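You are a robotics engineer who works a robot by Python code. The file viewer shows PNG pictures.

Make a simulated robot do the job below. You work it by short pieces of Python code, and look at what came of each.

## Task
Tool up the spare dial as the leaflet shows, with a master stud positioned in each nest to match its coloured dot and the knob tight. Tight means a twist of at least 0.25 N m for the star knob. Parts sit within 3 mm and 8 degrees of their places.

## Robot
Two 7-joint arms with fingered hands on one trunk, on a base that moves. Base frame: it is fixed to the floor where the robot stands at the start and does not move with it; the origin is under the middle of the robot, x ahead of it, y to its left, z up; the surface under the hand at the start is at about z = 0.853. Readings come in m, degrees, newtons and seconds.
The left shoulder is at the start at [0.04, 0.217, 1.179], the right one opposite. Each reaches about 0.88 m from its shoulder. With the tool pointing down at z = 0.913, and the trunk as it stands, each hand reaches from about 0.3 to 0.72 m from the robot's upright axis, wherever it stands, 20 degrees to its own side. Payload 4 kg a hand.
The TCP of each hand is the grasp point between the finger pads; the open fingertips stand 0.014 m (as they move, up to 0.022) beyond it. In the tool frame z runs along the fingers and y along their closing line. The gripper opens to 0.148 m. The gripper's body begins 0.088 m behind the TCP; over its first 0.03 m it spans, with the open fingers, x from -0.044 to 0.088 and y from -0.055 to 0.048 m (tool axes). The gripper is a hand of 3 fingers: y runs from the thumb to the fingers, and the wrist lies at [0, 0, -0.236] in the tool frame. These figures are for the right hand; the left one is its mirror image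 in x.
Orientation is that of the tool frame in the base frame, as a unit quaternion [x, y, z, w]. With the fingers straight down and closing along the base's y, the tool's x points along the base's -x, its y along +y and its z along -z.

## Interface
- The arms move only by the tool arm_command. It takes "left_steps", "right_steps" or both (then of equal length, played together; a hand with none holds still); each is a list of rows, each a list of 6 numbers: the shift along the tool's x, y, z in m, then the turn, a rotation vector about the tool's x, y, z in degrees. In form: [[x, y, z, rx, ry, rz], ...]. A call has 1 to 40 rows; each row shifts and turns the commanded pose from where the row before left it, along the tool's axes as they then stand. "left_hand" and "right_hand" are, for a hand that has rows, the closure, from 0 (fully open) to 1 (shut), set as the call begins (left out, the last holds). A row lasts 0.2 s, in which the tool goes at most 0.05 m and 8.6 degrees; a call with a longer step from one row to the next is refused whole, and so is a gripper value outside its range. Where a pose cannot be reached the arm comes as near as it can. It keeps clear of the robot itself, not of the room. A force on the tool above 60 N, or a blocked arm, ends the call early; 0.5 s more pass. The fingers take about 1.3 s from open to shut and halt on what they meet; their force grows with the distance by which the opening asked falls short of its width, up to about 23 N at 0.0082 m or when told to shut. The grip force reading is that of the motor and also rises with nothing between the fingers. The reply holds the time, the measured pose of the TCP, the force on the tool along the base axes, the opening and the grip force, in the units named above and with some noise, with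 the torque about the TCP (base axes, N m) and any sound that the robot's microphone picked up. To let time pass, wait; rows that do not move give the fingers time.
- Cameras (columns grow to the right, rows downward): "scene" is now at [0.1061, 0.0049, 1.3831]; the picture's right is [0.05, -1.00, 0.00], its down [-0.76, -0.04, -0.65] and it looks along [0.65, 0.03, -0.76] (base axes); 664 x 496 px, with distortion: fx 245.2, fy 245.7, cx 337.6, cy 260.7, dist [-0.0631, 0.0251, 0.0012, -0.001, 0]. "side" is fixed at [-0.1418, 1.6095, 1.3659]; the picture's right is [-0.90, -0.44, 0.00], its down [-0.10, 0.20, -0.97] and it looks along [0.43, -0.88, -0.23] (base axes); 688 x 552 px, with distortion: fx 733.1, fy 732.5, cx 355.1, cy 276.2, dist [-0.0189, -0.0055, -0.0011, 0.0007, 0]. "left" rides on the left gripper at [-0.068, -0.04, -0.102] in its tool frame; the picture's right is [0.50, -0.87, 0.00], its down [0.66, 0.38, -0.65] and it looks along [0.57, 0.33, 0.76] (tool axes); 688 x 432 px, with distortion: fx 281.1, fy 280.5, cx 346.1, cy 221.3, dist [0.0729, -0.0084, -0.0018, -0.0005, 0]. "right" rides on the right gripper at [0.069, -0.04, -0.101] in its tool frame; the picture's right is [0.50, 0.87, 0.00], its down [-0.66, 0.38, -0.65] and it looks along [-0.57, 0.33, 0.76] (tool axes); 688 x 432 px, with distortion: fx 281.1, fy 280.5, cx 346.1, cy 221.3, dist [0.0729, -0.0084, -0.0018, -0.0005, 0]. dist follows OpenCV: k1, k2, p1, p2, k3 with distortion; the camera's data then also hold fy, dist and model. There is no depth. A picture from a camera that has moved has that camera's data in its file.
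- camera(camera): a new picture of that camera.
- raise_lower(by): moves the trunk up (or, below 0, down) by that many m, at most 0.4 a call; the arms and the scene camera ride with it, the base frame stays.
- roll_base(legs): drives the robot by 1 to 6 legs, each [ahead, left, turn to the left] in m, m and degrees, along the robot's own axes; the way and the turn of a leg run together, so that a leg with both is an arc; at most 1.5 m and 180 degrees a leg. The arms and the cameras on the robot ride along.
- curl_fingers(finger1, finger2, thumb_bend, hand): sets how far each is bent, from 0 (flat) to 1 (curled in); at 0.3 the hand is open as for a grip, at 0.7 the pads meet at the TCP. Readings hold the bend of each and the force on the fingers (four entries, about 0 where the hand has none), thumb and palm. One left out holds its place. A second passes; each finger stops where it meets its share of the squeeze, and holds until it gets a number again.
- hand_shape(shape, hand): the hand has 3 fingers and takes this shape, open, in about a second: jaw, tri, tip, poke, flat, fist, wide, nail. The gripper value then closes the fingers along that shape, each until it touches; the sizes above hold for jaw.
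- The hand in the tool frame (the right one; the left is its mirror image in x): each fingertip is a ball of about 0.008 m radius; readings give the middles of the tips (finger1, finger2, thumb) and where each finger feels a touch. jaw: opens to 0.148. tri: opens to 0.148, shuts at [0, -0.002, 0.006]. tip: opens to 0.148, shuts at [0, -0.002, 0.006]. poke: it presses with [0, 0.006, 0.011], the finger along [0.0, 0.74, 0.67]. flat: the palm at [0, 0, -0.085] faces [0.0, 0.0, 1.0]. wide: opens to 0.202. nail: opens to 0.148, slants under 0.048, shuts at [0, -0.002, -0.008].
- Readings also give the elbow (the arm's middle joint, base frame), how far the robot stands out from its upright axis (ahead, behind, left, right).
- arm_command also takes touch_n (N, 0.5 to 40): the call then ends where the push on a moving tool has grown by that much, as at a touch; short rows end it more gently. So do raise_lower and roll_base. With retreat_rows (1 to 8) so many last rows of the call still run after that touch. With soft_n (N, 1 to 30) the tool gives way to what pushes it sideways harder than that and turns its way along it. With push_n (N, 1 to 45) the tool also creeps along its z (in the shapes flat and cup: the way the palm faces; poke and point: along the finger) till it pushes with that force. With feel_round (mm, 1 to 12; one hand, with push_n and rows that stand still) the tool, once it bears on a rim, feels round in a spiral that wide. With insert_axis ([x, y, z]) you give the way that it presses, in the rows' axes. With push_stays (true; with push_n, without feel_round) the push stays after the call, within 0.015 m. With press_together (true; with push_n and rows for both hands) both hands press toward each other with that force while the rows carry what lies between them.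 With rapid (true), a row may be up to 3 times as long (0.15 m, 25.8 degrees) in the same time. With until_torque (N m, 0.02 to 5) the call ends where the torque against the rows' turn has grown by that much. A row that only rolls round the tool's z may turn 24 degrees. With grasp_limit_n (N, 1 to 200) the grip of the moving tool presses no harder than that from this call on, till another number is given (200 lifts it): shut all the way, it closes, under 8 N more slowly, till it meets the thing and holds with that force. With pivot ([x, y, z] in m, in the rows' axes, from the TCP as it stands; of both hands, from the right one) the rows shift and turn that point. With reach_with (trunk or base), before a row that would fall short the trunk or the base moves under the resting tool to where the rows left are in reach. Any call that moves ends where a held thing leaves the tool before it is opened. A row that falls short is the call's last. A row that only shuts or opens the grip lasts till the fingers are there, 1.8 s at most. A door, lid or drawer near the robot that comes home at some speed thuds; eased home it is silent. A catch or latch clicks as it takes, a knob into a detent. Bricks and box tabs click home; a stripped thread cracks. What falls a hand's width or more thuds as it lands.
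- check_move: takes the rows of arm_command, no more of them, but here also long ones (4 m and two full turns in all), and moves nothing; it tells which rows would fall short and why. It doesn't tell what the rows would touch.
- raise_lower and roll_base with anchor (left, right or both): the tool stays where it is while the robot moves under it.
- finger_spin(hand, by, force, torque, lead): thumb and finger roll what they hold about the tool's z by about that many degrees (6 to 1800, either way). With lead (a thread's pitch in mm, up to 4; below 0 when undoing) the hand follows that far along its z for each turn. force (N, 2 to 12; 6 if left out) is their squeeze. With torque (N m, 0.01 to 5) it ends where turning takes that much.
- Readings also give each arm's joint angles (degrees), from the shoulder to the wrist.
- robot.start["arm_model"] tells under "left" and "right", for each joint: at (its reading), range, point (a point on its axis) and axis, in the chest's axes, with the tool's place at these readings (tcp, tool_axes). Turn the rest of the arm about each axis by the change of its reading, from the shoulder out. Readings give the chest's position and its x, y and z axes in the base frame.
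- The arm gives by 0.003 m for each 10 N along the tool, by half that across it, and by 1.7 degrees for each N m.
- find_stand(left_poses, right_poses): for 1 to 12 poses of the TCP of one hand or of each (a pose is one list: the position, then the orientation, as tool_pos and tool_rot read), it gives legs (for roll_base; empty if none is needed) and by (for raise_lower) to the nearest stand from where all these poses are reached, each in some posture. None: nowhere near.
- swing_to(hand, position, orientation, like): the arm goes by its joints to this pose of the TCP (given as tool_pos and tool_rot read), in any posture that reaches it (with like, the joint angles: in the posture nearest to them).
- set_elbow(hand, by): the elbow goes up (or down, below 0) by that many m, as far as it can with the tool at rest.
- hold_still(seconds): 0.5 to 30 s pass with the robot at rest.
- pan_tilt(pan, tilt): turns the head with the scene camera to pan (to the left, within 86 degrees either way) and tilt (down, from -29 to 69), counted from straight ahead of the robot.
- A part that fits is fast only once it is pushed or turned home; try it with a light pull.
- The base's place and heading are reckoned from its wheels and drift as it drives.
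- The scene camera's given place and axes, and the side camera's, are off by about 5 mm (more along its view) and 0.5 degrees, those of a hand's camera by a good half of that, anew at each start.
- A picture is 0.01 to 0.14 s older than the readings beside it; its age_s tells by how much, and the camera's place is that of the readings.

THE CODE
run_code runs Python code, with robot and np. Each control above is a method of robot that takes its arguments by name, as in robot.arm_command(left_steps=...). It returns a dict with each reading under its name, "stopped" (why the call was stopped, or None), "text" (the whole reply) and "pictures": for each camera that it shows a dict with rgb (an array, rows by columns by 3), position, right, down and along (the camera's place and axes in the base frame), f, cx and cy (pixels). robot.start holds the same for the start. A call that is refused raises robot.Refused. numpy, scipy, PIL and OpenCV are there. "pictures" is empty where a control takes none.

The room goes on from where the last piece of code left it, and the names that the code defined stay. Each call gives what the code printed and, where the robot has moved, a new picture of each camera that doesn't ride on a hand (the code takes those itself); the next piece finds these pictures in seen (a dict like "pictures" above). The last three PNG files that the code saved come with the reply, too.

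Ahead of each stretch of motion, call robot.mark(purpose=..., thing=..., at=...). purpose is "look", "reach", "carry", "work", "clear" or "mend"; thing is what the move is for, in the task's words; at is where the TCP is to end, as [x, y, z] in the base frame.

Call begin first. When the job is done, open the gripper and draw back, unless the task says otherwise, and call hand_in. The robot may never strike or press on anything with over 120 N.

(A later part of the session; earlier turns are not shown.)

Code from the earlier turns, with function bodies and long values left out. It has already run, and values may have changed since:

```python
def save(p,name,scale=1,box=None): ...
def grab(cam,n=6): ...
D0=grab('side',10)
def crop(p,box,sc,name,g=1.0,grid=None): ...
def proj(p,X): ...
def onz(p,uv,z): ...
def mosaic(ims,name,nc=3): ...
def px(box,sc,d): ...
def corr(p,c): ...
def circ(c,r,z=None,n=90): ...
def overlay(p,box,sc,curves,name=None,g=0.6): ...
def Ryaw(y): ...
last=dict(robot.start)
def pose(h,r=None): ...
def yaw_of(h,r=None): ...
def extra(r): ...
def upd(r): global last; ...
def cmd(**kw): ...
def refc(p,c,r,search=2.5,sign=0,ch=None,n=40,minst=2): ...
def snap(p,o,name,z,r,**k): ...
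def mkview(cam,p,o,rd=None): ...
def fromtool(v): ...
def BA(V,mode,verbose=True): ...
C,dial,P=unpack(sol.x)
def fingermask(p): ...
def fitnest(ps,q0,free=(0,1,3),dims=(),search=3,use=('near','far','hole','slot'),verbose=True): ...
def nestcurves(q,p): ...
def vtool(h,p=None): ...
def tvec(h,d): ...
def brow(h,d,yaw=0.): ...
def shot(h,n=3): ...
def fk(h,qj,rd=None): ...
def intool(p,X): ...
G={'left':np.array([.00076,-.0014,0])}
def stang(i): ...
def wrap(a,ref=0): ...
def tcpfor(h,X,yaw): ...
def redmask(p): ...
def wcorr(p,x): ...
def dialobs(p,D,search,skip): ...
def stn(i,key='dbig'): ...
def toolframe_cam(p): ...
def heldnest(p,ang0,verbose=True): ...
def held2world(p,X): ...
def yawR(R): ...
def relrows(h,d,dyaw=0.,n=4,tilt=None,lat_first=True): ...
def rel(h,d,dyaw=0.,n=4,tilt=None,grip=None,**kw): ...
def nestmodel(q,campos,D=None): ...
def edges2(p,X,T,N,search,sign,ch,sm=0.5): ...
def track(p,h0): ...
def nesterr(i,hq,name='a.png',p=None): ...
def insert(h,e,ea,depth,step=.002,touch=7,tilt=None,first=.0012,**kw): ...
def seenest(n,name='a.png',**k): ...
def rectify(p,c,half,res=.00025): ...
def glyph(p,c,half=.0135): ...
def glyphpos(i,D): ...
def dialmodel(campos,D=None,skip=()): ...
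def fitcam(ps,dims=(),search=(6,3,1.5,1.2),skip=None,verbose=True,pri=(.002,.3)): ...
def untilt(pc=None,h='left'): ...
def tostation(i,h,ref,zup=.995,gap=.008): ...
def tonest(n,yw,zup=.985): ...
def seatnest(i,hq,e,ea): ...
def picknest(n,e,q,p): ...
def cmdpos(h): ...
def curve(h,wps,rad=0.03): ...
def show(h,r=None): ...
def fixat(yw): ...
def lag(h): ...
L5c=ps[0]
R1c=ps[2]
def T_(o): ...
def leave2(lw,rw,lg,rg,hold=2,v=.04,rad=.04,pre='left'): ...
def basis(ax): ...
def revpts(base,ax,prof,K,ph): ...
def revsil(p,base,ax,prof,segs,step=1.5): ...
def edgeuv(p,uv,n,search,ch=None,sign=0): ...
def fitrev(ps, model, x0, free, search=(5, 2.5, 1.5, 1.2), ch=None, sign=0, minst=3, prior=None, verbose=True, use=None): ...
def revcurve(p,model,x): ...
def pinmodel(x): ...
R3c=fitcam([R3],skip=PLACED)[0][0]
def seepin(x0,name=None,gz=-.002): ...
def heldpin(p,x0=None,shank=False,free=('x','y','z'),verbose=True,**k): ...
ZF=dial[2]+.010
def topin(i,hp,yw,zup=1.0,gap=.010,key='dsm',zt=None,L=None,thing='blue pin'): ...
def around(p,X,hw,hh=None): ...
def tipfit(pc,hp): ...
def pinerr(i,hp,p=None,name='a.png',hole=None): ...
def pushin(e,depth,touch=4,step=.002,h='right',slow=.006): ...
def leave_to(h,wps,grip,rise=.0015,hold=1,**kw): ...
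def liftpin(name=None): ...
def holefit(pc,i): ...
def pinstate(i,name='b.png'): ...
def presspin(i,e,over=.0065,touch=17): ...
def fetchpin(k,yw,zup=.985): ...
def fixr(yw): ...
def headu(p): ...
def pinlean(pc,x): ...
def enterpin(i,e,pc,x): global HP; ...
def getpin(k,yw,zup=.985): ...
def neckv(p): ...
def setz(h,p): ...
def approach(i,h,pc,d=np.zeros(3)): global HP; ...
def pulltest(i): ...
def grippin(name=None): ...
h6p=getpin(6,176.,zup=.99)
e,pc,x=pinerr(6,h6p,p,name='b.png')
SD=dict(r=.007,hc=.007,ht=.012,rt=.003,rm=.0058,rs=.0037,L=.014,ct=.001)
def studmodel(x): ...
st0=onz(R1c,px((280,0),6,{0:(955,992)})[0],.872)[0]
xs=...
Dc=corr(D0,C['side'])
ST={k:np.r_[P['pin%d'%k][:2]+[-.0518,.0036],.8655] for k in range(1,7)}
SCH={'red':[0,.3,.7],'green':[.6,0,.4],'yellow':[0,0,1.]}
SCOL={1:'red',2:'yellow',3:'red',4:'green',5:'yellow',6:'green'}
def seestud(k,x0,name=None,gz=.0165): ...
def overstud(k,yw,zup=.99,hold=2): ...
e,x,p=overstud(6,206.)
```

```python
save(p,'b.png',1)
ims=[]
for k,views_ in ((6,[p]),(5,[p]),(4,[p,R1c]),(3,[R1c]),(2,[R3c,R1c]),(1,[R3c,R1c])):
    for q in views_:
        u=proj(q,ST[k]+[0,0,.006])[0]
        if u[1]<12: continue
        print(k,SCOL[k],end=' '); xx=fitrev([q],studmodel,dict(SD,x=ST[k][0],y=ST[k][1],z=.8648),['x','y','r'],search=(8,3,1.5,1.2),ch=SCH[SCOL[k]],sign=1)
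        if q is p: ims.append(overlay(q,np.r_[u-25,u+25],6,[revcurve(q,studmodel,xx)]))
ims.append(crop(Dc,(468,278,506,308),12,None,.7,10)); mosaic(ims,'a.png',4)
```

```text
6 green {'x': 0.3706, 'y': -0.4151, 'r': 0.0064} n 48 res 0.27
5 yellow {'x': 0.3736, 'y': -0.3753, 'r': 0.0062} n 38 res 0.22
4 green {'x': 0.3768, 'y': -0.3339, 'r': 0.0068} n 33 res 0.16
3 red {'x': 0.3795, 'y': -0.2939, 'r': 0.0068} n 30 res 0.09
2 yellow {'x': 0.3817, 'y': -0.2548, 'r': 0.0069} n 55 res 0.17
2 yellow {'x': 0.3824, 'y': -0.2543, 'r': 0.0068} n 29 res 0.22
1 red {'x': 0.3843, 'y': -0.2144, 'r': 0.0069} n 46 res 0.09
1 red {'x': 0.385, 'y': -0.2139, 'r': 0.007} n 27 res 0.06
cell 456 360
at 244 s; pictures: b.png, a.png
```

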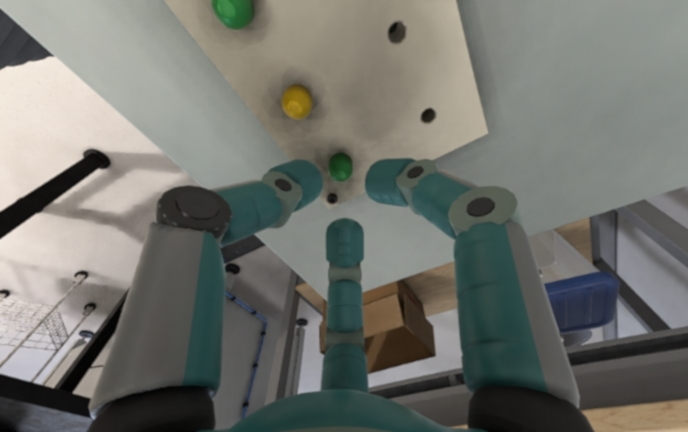

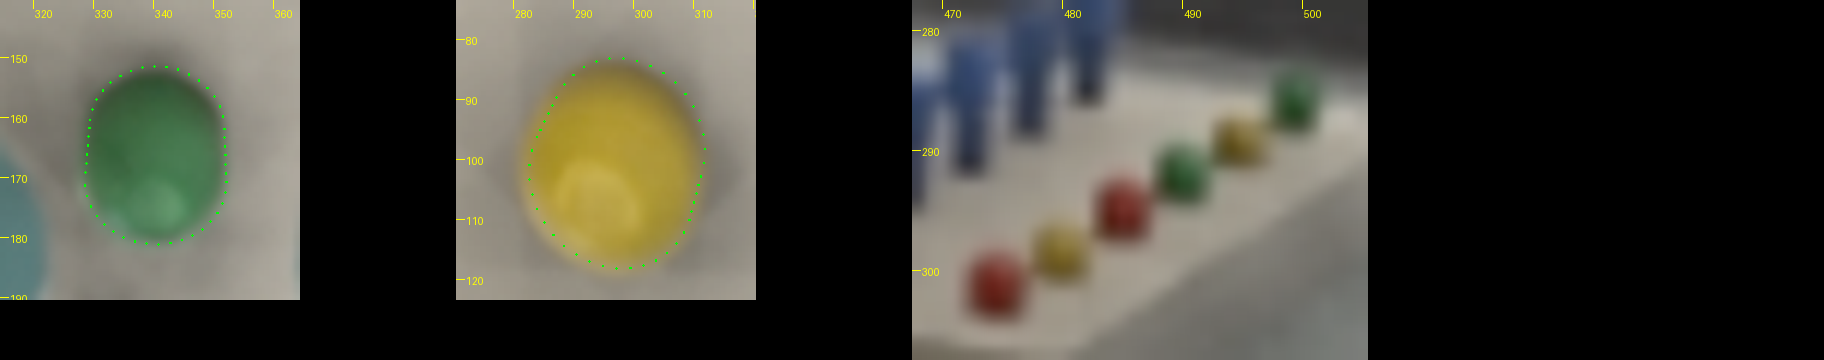

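```python
SD.update(r=.0066,hc=.0098,ht=.013,rm=.005)
def seestud(k,x0,name=None,gz=.0165):
    p=shot('right'); x=fitrev([p],studmodel,dict(SD,x=x0['x'],y=x0['y'],z=.8648),['x','y','r'],search=(8,3,1.5,1.2),ch=SCH[SCOL[k]],sign=1)
    t,R=p['vt']; e=np.array([x['x'],x['y'],x['z']+gz])-(t+R@G['right']); print('err mm',(e*1000).round(2),'vt-rd',((t-p['rd'][0])*1000).round(1))
    if name: u=proj(p,[x['x'],x['y'],x['z']+.005])[0]; overlay(p,np.r_[u-45,u+45],4,[revcurve(p,studmodel,x)],name)
    return e,x,p
e,x,p=seestud(6,dict(x=.3706,y=-.4151))
ee=e+lag('right'); dz=.8835-cmdpos('right')[2]
rows=relrows('right',[ee[0],ee[1],dz],0,4,untilt(h='right')*.6)+[brow('right',[0,0,-.001])]*6
cmd(right_steps=rows,touch_n=2.5); show('right'); print(last.get('right_touch'))
e,x,p=seestud(6,x,'a.png')
```

```text
{'x': 0.3705, 'y': -0.4151, 'r': 0.0065} n 48 res 0.30
err mm [ -0.52   2.17 -26.66] vt-rd [-1.  -1.7  0.9]
right t 246.5 pos [ 0.3719 -0.4128  0.8804] rd-cmd [0.6 0.6 0.5] yaw 206.24 tilt [0.28 0.3 ] F [-0.5, -1.1, 0.9] M [-0.03, 0.01, 0.0] gap 0.0239 ff [0.0, 1.4, 0.3] stop: stopped in row 10 (right hand): the force on the tool changed by as much as was asked; the
[None, [-0.0222, 0.0065, 0.0118], None]
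{'x': 0.3704, 'y': -0.4166, 'r': 0.0065} n 43 res 0.25
err mm [-0.66 -2.8  -2.02] vt-rd [-1.  -1.3  2.9]
at 247 s; pictures: scene, side, a.png
```

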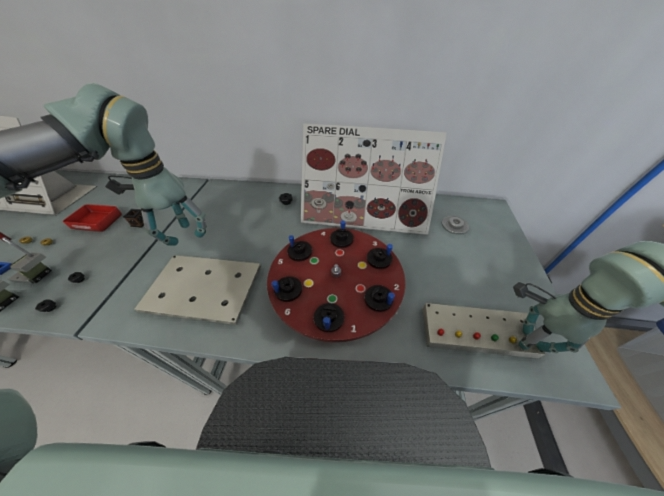

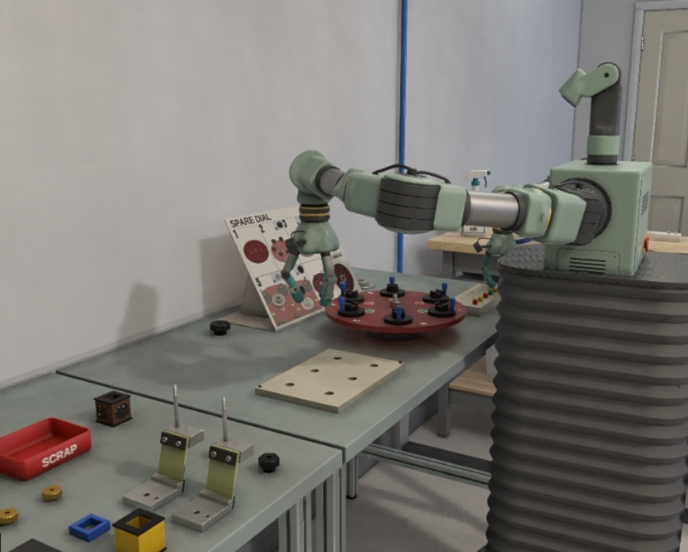

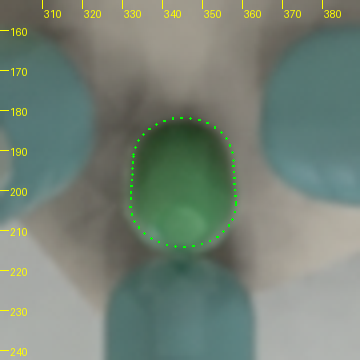

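```python
cmd(right_steps=[brow('right',[-.0003,-.0012,-.0002]),brow('right',[0,-.0005,-.0004])],right_hand=.88)
cmd(right_steps=[[0]*6]*2,right_hand=1.0,grasp_limit_n=10); show('right'); print(last.get('right_touch'))
pa=shot('right'); crop(pa,(300,140,390,235),4,'a.png',.6,10)
```

```text
right t 248.7 pos [ 0.3703 -0.415   0.8816] rd-cmd [-0.8  0.   2. ] yaw 206.24 tilt [0.28 0.3 ] F [-0.1, 0.1, 2.4] M [0.02, -0.01, -0.01] gap 0.0183 ff [3.9, 4.0, 3.7] 
[[0.006, 0.0024, 0.0072], [-0.0047, 0.0032, 0.0047], [-0.0002, -0.0071, 0.0058]]
at 249 s; pictures: scene, side, a.png
```

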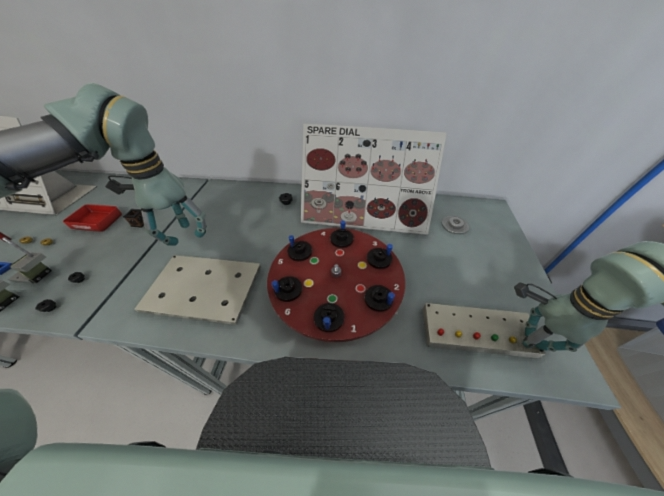

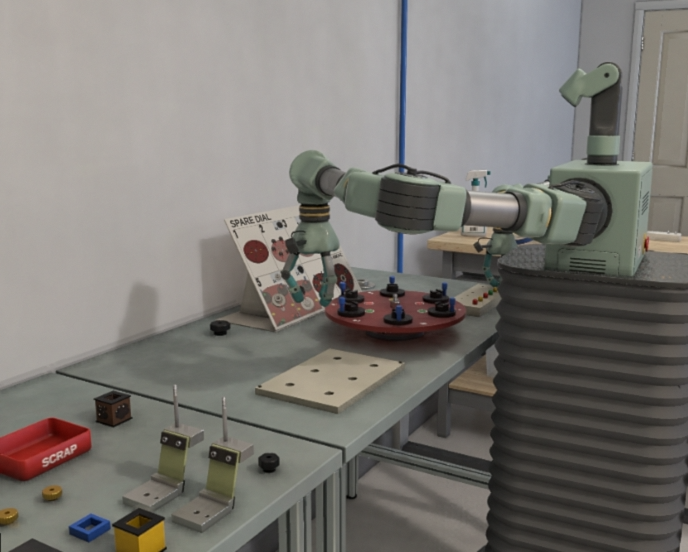

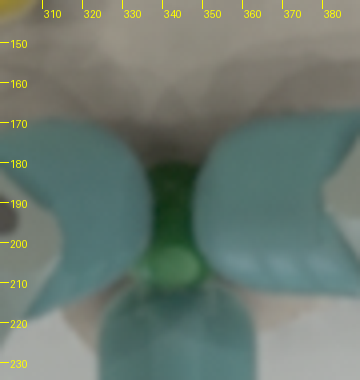

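```python
robot.mark(purpose='carry',thing='green master stud to nest 5',at=[.58,.128,.94])
cmd(right_steps=[brow('right',[0,0,d]) for d in (.004,.006,.008,.008,.006)]); show('right'); print(last.get('right_touch'))
pb=shot('right',5); mosaic([crop(pa,(305,140,385,225),5,None,.6,10),crop(pb,(305,140,385,225),5,None,.6,10)],'a.png',2)
```

```text
right t 250.4 pos [ 0.3708 -0.4155  0.9096] rd-cmd [-0.1 -0.3  0.2] yaw 206.24 tilt [0.28 0.3 ] F [-0.2, 0.5, -1.0] M [-0.03, -0.04, -0.02] gap 0.0027 ff [0.0, 0.1, 0.0] stop: stopped in row 5 (right hand): the held thing left the tool; the commanded pose is now the
[[0.006, 0.0024, 0.0072], [-0.0047, 0.0032, 0.0047], [-0.0002, -0.0071, 0.0058]]
cell 400 425
at 250 s; pictures: scene, side, a.png
```

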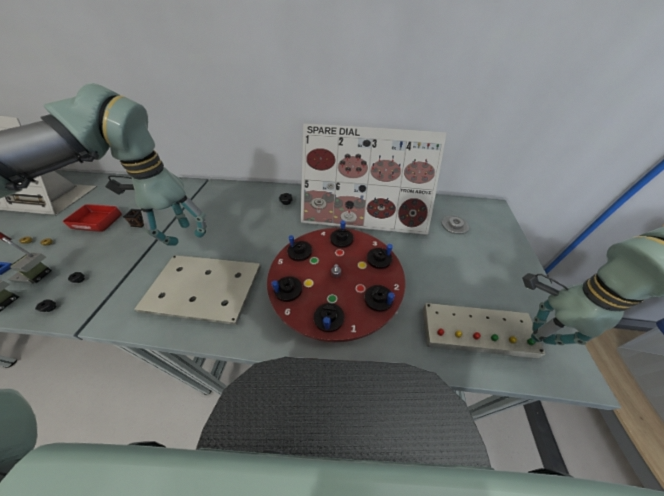

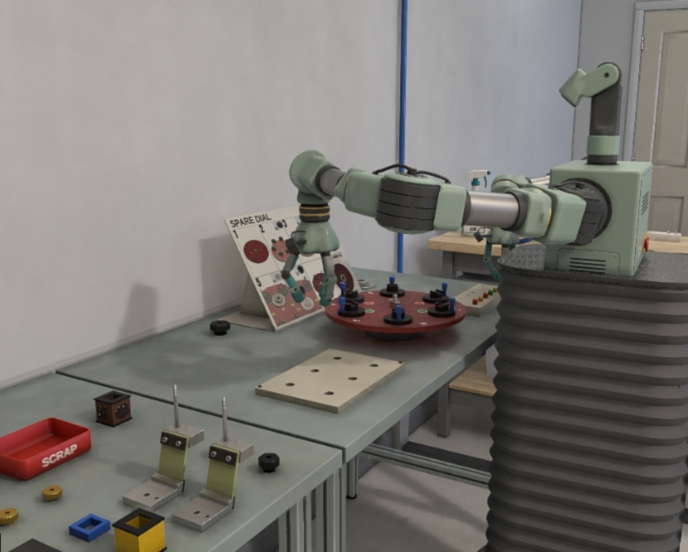

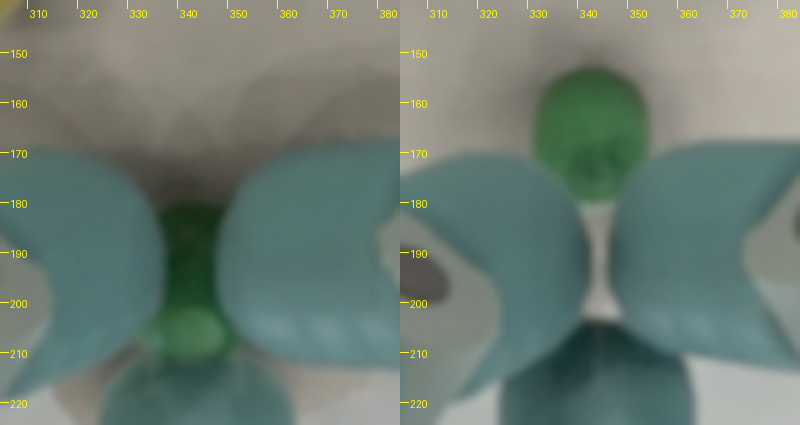

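```python
robot.mark(purpose='mend',thing='green master stud (grip slipped, change to nail pinch)',at=[.371,-.415,.875])
r=upd(robot.hand_shape(shape='nail',hand='right')); show('right'); print(r['right_fingertips'],r['right_bend'])
r=cmd(right_steps=[[0]*6],right_hand=.83,grasp_limit_n=200); show('right'); print(r['right_fingertips'],r['right_bend'])
p=shot('right'); save(p,'a.png',1); crop(corr(grab('scene',6),C['scene']),(505,265,605,365),6,'b.png',.7,10)
```

```text
right t 251.3 pos [ 0.3706 -0.4156  0.9095] rd-cmd [-1.3  0.3 -1.3] yaw 206.24 tilt [0.28 0.3 ] F [0.2, -1.1, -0.1] M [-0.01, 0.03, -0.02] gap 0.1394 ff [0.0, 0.0, 0.1] 
[[0.0666, 0.039, 0.0081], [-0.0669, 0.0378, 0.0075], [0.0002, -0.0802, 0.0066]] [0.32, 0.33, 0.32]
right t 254.3 pos [ 0.3707 -0.4156  0.9095] rd-cmd [-0.3 -0.3 -0.2] yaw 206.24 tilt [0.28 0.3 ] F [0.5, 0.6, 0.6] M [0.04, 0.0, 0.0] gap 0.0248 ff [0.0, 0.1, 0.0] 
[[0.0158, 0.0095, -0.0092], [-0.0158, 0.01, -0.0089], [-0.0002, -0.02, -0.0081]] [0.7, 0.7, 0.57]
at 254 s; pictures: scene, side, a.png, b.png
```

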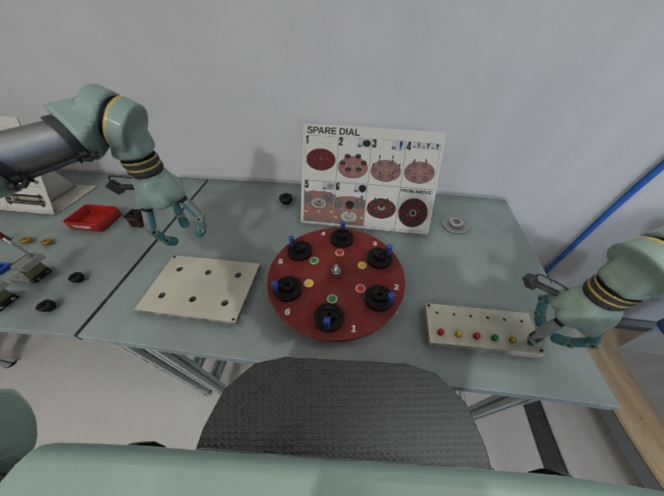

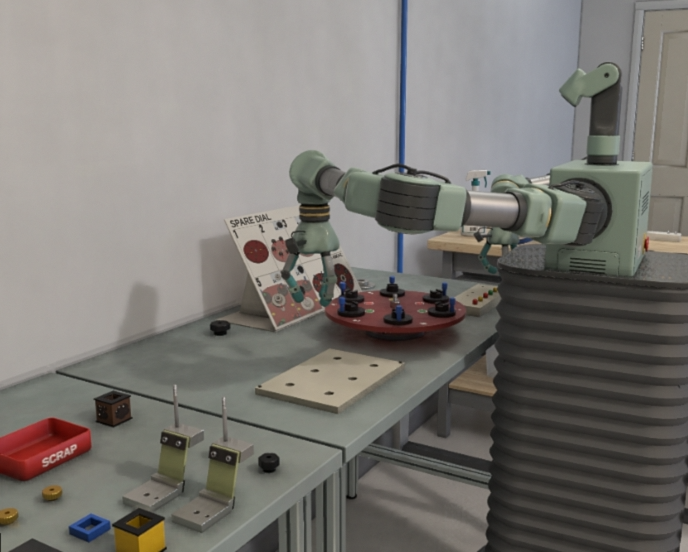

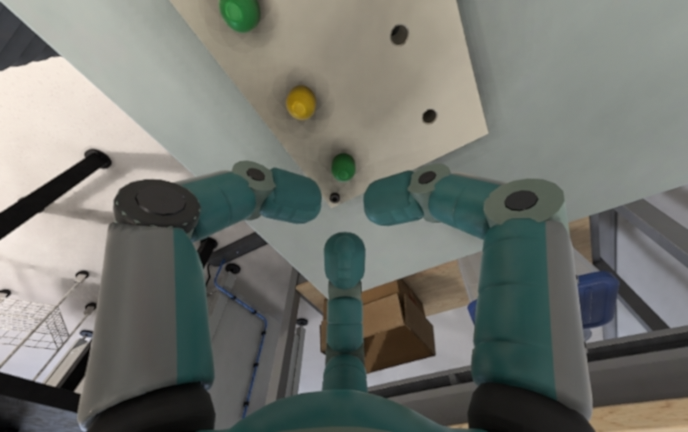

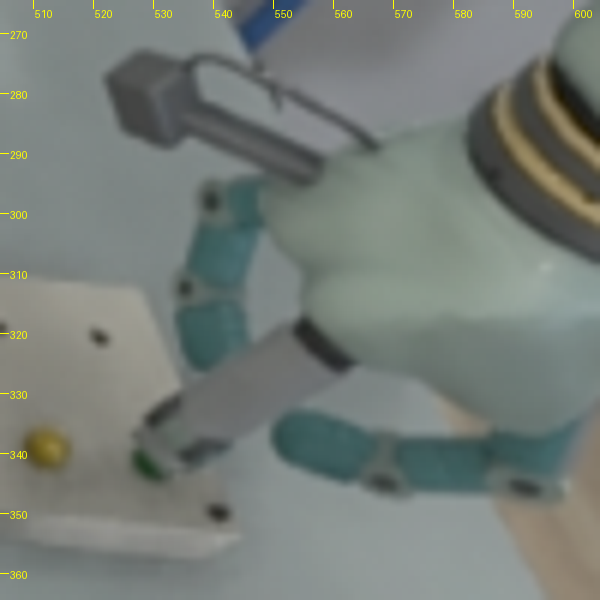

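```python
e,x,p=seestud(6,dict(x=.3706,y=-.4151),gz=.007)
ee=e+lag('right')*.5; dz=.8725-cmdpos('right')[2]
rows=relrows('right',[ee[0],ee[1],dz],0,5)
cmd(right_steps=rows); show('right'); print(r.get('right_touch'))
e,x,p=seestud(6,x,'a.png',gz=.007)
```

```text
{'x': 0.3703, 'y': -0.4149, 'r': 0.0067} n 48 res 0.31
err mm [ -0.68  -0.71 -40.6 ] vt-rd [0.1 1.1 2.9]
right t 255.8 pos [ 0.3704 -0.4151  0.8718] rd-cmd [ 0.1  0.2 -0.5] yaw 206.24 tilt [0.28 0.3 ] F [0.1, -0.1, 0.6] M [0.0, 0.01, -0.02] gap 0.0242 ff [0.1, 0.0, 0.1] 
None
{'x': 0.3717, 'y': -0.4156, 'r': 0.0063} n 50 res 0.19
err mm [ 0.73  0.57 -1.7 ] vt-rd [ 0.4 -1.4  1.7]
at 256 s; pictures: scene, side, a.png
```

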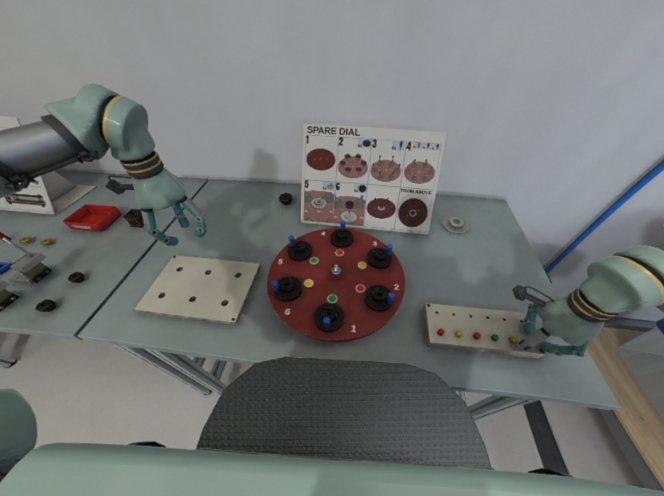

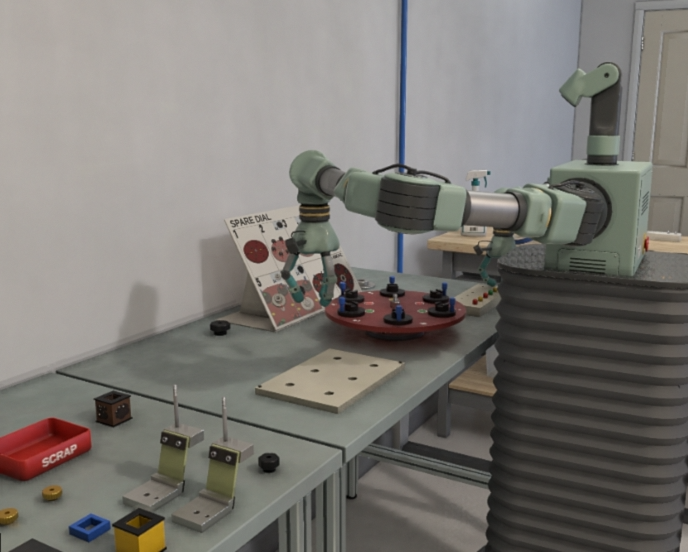

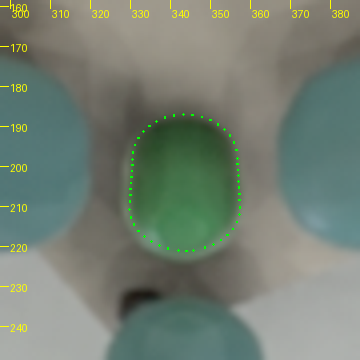

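```python
r=cmd(right_steps=[[0]*6]*6,push_n=3); show('right'); print(r.get('right_touch'),r['right_fingertips'])
r=cmd(right_steps=[[0]*6]*4,push_n=3,right_hand=1.0,grasp_limit_n=7); show('right'); print(r.get('right_touch'),r['right_fingertips'],r['right_gripper_force'])
pa=shot('right'); crop(pa,(300,160,390,255),4,'a.png',.6,10)
```

```text
right t 257.3 pos [ 0.3711 -0.4166  0.8671] rd-cmd [ 0.6 -0.7  1. ] yaw 206.24 tilt [0.31 0.19] F [-1.1, -1.1, 2.6] M [-0.07, 0.09, 0.01] gap 0.0245 ff [0.0, 3.8, 0.1] 
[None, [-0.0192, 0.0064, -0.0007], None] [[0.0183, 0.0107, -0.008], [-0.017, 0.0095, -0.0086], [0.0001, -0.0207, -0.0086]]
right t 259.7 pos [ 0.3709 -0.4158  0.8656] rd-cmd [0.1 0.4 1.9] yaw 206.24 tilt [0.28 0.3 ] F [-0.3, 1.2, 2.9] M [-0.01, 0.03, 0.0] gap 0.0099 ff [6.7, 5.5, 7.9] 
[[0.0057, 0.0044, -0.0074], [-0.0068, 0.0033, -0.0078], [-0.0001, -0.0079, -0.0077]] [[0.0112, 0.007, -0.0078], [-0.0099, 0.0059, -0.0092], [-0.0001, -0.0137, -0.0082]] 7.7
at 260 s; pictures: scene, side, a.png
```

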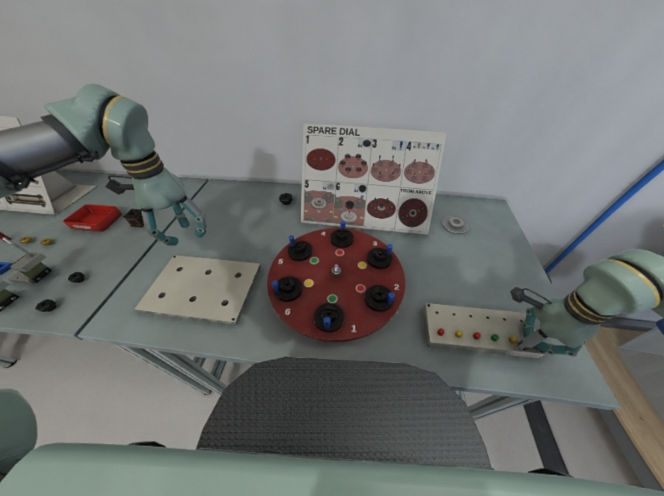

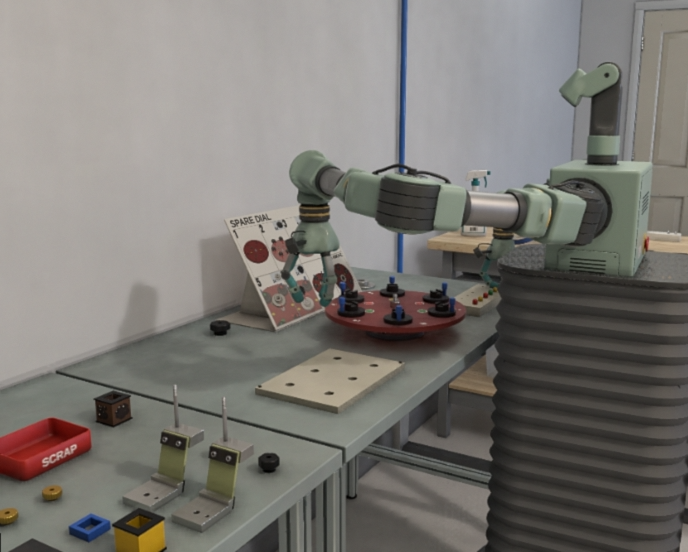

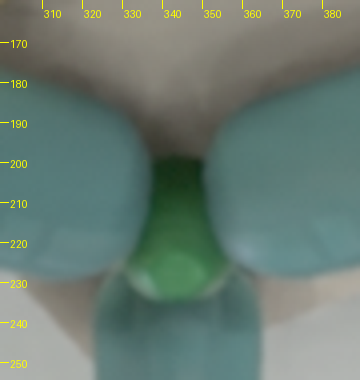

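```python
robot.mark(purpose='carry',thing='green master stud to nest 5',at=[.58,.128,.93])
r=cmd(right_steps=[brow('right',[0,0,d]) for d in (.005,.008,.008,.008,.006)]); show('right'); print(r.get('right_touch'))
pb=shot('right',5); mosaic([crop(pa,(305,160,385,245),5,None,.6,10),crop(pb,(305,160,385,245),5,None,.6,10)],'a.png',2)
```

```text
right t 261.2 pos [ 0.3706 -0.4163  0.9   ] rd-cmd [-0.4 -0.4  1.4] yaw 206.24 tilt [0.28 0.3 ] F [0.9, -0.3, -1.4] M [0.0, 0.0, 0.0] gap 0.0092 ff [4.8, 3.4, 4.9] 
[[0.0061, 0.0037, -0.0078], [-0.0052, 0.0029, -0.0075], [-0.0001, -0.0067, -0.0097]]
cell 400 425
at 261 s; pictures: scene, side, a.png
```

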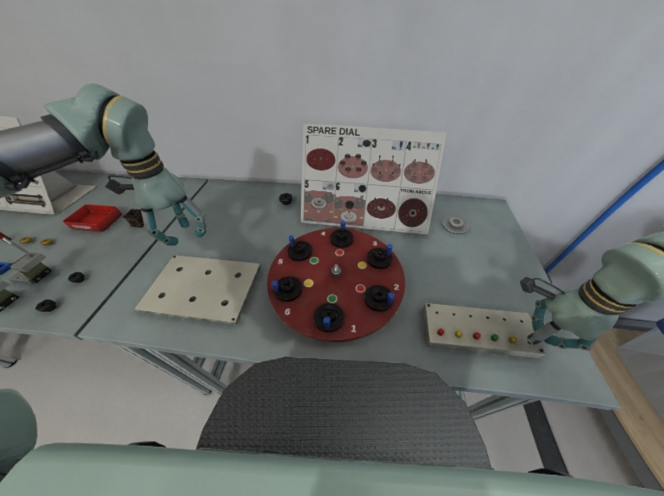

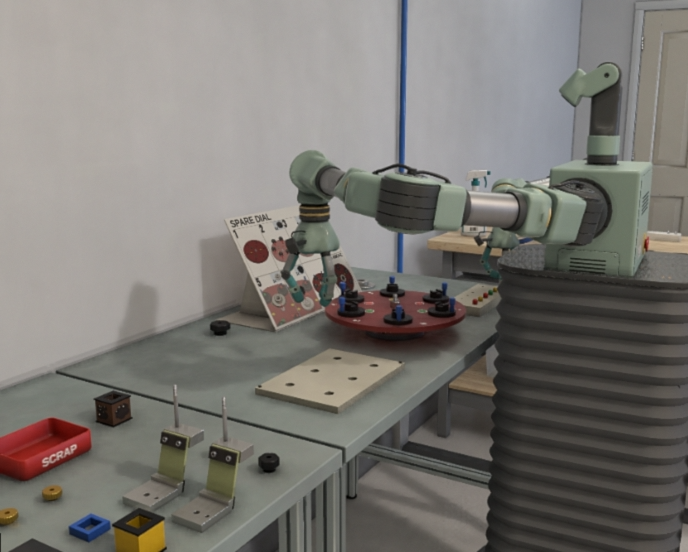

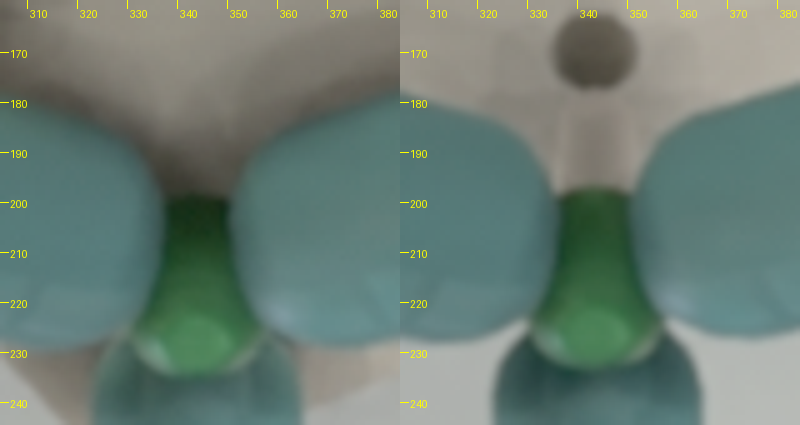

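```python
SD.update(L=.021,rs=.0036)
def heldstud(p,k,z=-.0032):
    tc=toolframe_cam(p); x=fitrev([tc],studmodel,dict(SD,x=0,y=0,z=z),['x','y'],search=(4,2,1.5,1.2),ch=None,prior={'x':.002,'y':.002}); return x
hs=heldstud(pb,6); tc=toolframe_cam(pb); a1=overlay(tc,(315,160,375,245),5,[revcurve(tc,studmodel,dict(hs,shank=True))])
ZS=ZF+.0117
topin(5,hs,206.,zup=.995,gap=.016,key='dbig',zt=ZS,L=SD['L'],thing='green master stud')
p=shot('right',5); pc=fitcam([p])[0][0]; print(last.get('right_touch'))
a2=overlay(pc,(305,135,385,245),5,[circ(stn(5),.0047,ZS,40),np.array([held2world(pc,X) for X in revcurve(toolframe_cam(pc),studmodel,dict(hs,shank=True))])],None,.55); mosaic([a1,a2],'a.png',2)
```

```text
{'x': 0.0003, 'y': 0.0004} n 4 res 0.06
19 every row is in reach 206.0
right t 266.2 pos [0.5819 0.1276 0.9644] rd-cmd [-0.5  0.2  2.3] yaw 206.13 tilt [0.11 0.03] F [-0.1, 0.1, -1.3] M [0.0, -0.02, -0.02] gap 0.0097 ff [4.7, 3.7, 5.2] 
cam fix mm [0.8 0.5 0.1] deg [ 0.01  0.14 -0.14] rim:0.28 dot1:0.29 dot3:0.18 dot4:0.27 dot6:0.08 g2:0.12 g4:0.73 g5:0.28
[[0.0071, 0.003, -0.0075], [-0.005, 0.0018, -0.0091], [-0.0005, -0.007, -0.0079]]
cell 400 550
at 266 s; pictures: scene, side, a.png
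```

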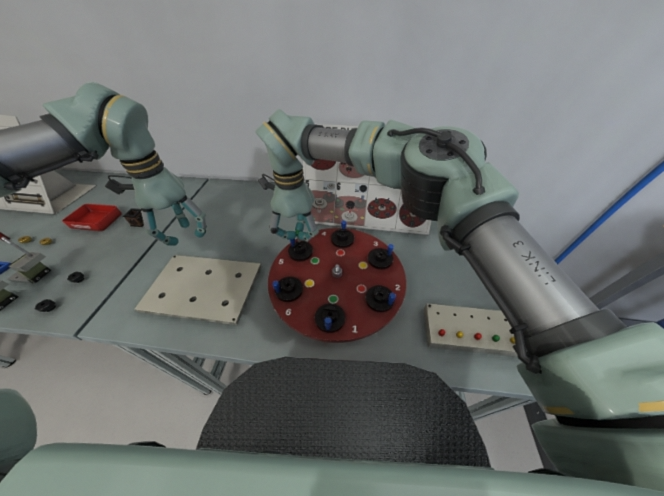

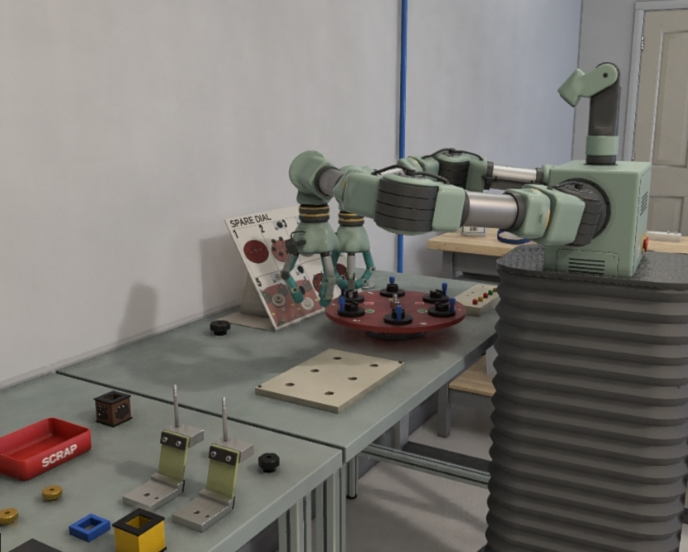

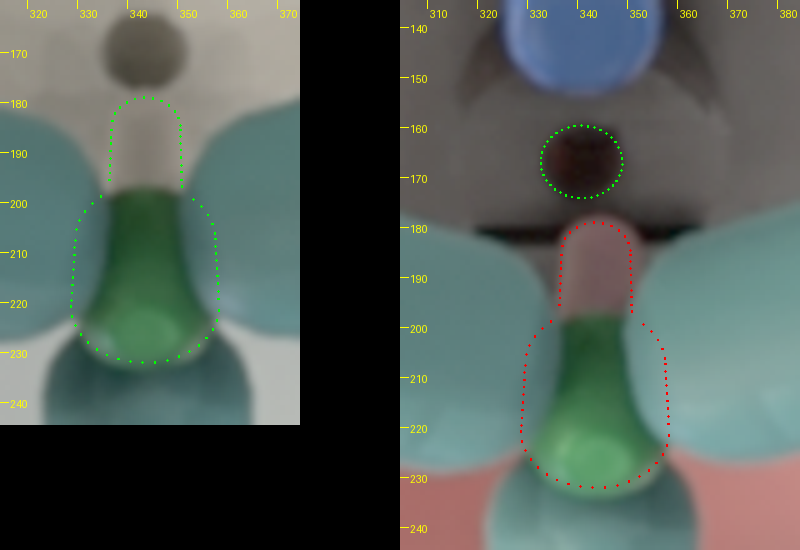

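```python
SD.update(rs=.004)
Lr=fitcam([shot('left',8)],verbose=False)[0][0]; b=held2world(pc,[hs['x'],hs['y'],hs['z']]); xw=dict(SD,x=b[0],y=b[1],z=b[2],shank=True); print(b)
Dr=corr(grab('side',10),C['side'])
mosaic([overlay(Lr,around(Lr,b-[0,0,.012],24,28),10,[revcurve(Lr,studmodel,xw),circ(stn(5),.0045,ZS,30)],None,.55),overlay(Dr,around(Dr,b-[0,0,.012],12,14),20,[revcurve(Dr,studmodel,xw)],None,.55)],'a.png',2)
```

```text
[0.5816 0.1272 0.9615]
cell 480 560
at 266 s; pictures: a.png
```

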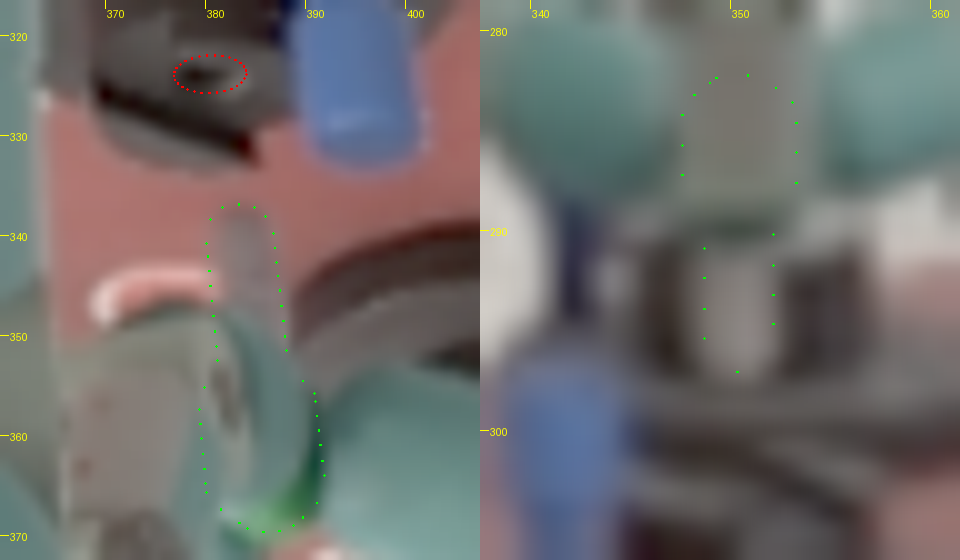

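```python
def studerr(i,hs,p=None,name='a.png'):
    p=p or shot('right',4); pc=fitcam([p])[0][0]; tc=toolframe_cam(pc)
    x=fitrev([tc],studmodel,dict(hs,rs=SD['rs'],L=SD['L'],shank=True),['x','y'],search=(3,1.5,1.2),ch=[.6,.2,.2],sign=-1,use=lambda K,uv:(K[:,0]>=4)&(K[:,1]>=4)&(uv[:,1]<190),prior={'x':.003,'y':.003})
    tip=held2world(pc,[x['x'],x['y'],x['z']-SD['L']]); t=stn(i); t[2]=ZS; e=t-tip
    print('err mm',(e*1000).round(2),'fix',((pc['vt'][0]-p['rd'][0])*1000).round(1))
    if name: overlay(pc,(315,145,375,205),7,[circ(t,.0046,ZS,40),np.array([held2world(pc,X) for X in revcurve(tc,studmodel,x)])],name,.55)
    return e,pc,x
def studstate(i,x,name='b.png'):
    p=shot('right'); pc=fitcam([p],verbose=False)[0][0]; e=np.r_[stn(i)[:2],ZS]-held2world(pc,[x['x'],x['y'],x['z']]); print('to seat mm',(e*1000).round(2))
    if name: crop(p,(300,150,390,250),4,name,.55,10)
    return e
def putstud(i,hs,e,d=np.zeros(3)):
    zl=(pose('right')[0]-cmdpos('right'))[2]; e=e+d+lag('right')
    robot.mark(purpose='carry',thing='master stud into nest %d'%i,at=[float(v) for v in np.r_[stn(i)[:2],.929]])
    rel('right',[e[0],e[1],e[2]+.0035+.5*max(zl,0)],n=3)
    e,pc,x=studerr(i,hs); e=e+d; g=-e[2]; k=.8 if np.linalg.norm(e[:2])>.0004 else 0
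    rows=[brow('right',[e[0]*k,e[1]*k,-.0005])]; tot=g+.0165-.0005
    st=[.001,.0012,.0012,.0015]; n=int(np.ceil((tot-sum(st))/.0024)); st+=[(tot-sum(st))/n]*n
    r=cmd(right_steps=rows+[brow('right',[0,0,-s]) for s in st],touch_n=2.8); show('right'); print(r.get('right_touch')); return studstate(i,x),x
e,pc,x=studerr(5,hs,p,None)
e,x=putstud(5,hs,e)
```

```text
cam fix mm [0.8 0.5 0.1] deg [ 0.01  0.14 -0.14] rim:0.28 dot1:0.29 dot3:0.18 dot4:0.27 dot6:0.08 g2:0.12 g4:0.73 g5:0.28
{'x': 0.0001, 'y': 0.0008} n 15 res 0.07
err mm [ -2.03   0.93 -17.77] fix [-0.2  0.   0.3]
right t 267.1 pos [0.5797 0.1283 0.9493] rd-cmd [-0.3 -0.2  0.2] yaw 206.13 tilt [ 0.25 -0.06] F [-0.3, 0.0, -0.6] M [-0.03, 0.0, 0.01] gap 0.0097 ff [4.7, 3.7, 5.2] 
cam fix mm [ 0.2  0.5 -1. ] deg [ 0.16  0.14 -0.07] rim:0.29 dot1:0.30 dot3:0.18 dot4:0.18 dot6:0.17 g2:0.02 g4:0.31 g5:0.34
{'x': 0.0002, 'y': 0.0008} n 13 res 0.06
err mm [ 1.56  0.34 -4.5 ] fix [-1.5  0.1  2.1]
right t 270.3 pos [0.5807 0.1284 0.9289] rd-cmd [-0.3 -0.6  1.1] yaw 206.02 tilt [0.11 0.03] F [0.2, 0.8, -0.9] M [-0.02, -0.01, 0.04] gap 0.0098 ff [4.6, 3.6, 4.8] 
[[0.007, 0.0021, -0.008], [-0.0054, 0.0028, -0.0076], [-0.0003, -0.007, -0.0073]]
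to seat mm [-0.1   0.07 -4.54]
at 270 s; pictures: scene, side, a.png, b.png
```

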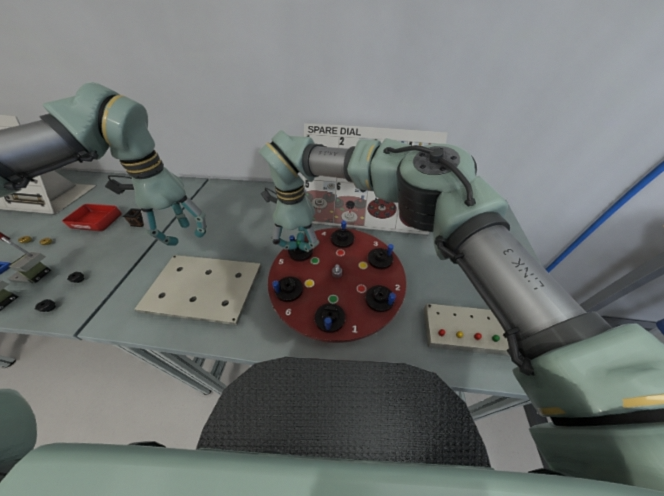

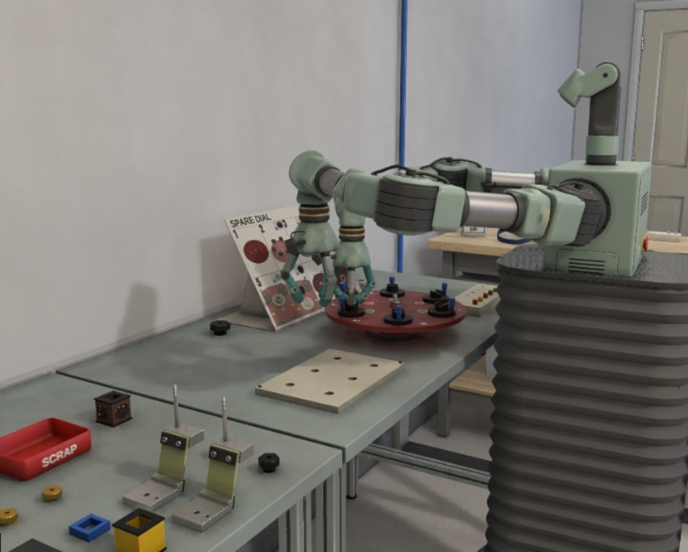

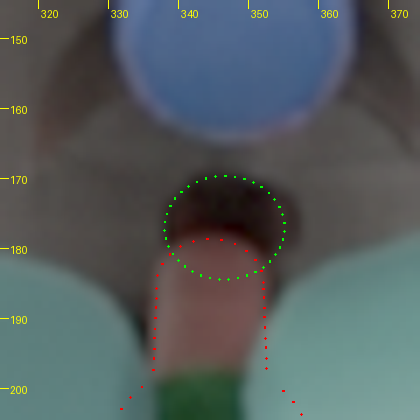

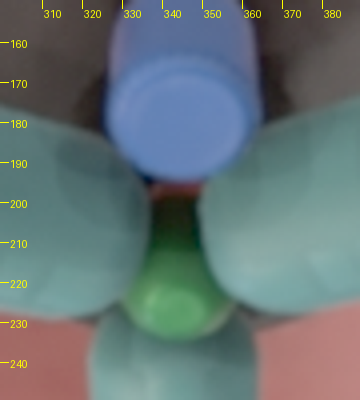

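```python
robot.mark(purpose='clear',thing='green master stud in nest 5',at=[.58,.128,.95])
r=cmd(right_steps=[[0]*6,brow('right',[0,0,.002]),brow('right',[0,0,.008]),brow('right',[0,0,.008])],right_hand=.835); show('right')
def seated(i,name='a.png'):
    p=shot('right',4); pc=fitcam([p],verbose=False)[0][0]; c=stn(i); xw=dict(SD,x=c[0],y=c[1],z=ZS)
    x=fitrev([pc],studmodel,xw,['z'],search=(5,2.5,1.5),ch=None,verbose=False); print('stud above seat mm %.1f'%((x['z']-ZS)*1000),'n',x['n'],'res %.2f'%x['res'])
    if name: overlay(pc,around(pc,[c[0],c[1],ZS+.005],40),5,[revcurve(pc,studmodel,xw)],name,.55)
    return x['z']-ZS,pc
_,pc=seated(5)
Lr=fitcam([shot('left',8)],verbose=False)[0][0]; c=stn(5); xw=dict(SD,x=c[0],y=c[1],z=ZS)
overlay(Lr,around(Lr,[c[0],c[1],ZS+.005],24),10,[revcurve(Lr,studmodel,xw)],'b.png',.55)
```

```text
right t 272.4 pos [0.5794 0.13   0.9465] rd-cmd [-1.6  1.3 -0.1] yaw 206.13 tilt [0.11 0.03] F [-0.3, 0.0, -0.7] M [0.03, 0.01, 0.01] gap 0.0235 ff [0.0, 0.0, 0.0] 
stud above seat mm -0.4 n 38 res 0.89
at 272 s; pictures: scene, side, a.png, b.png
```

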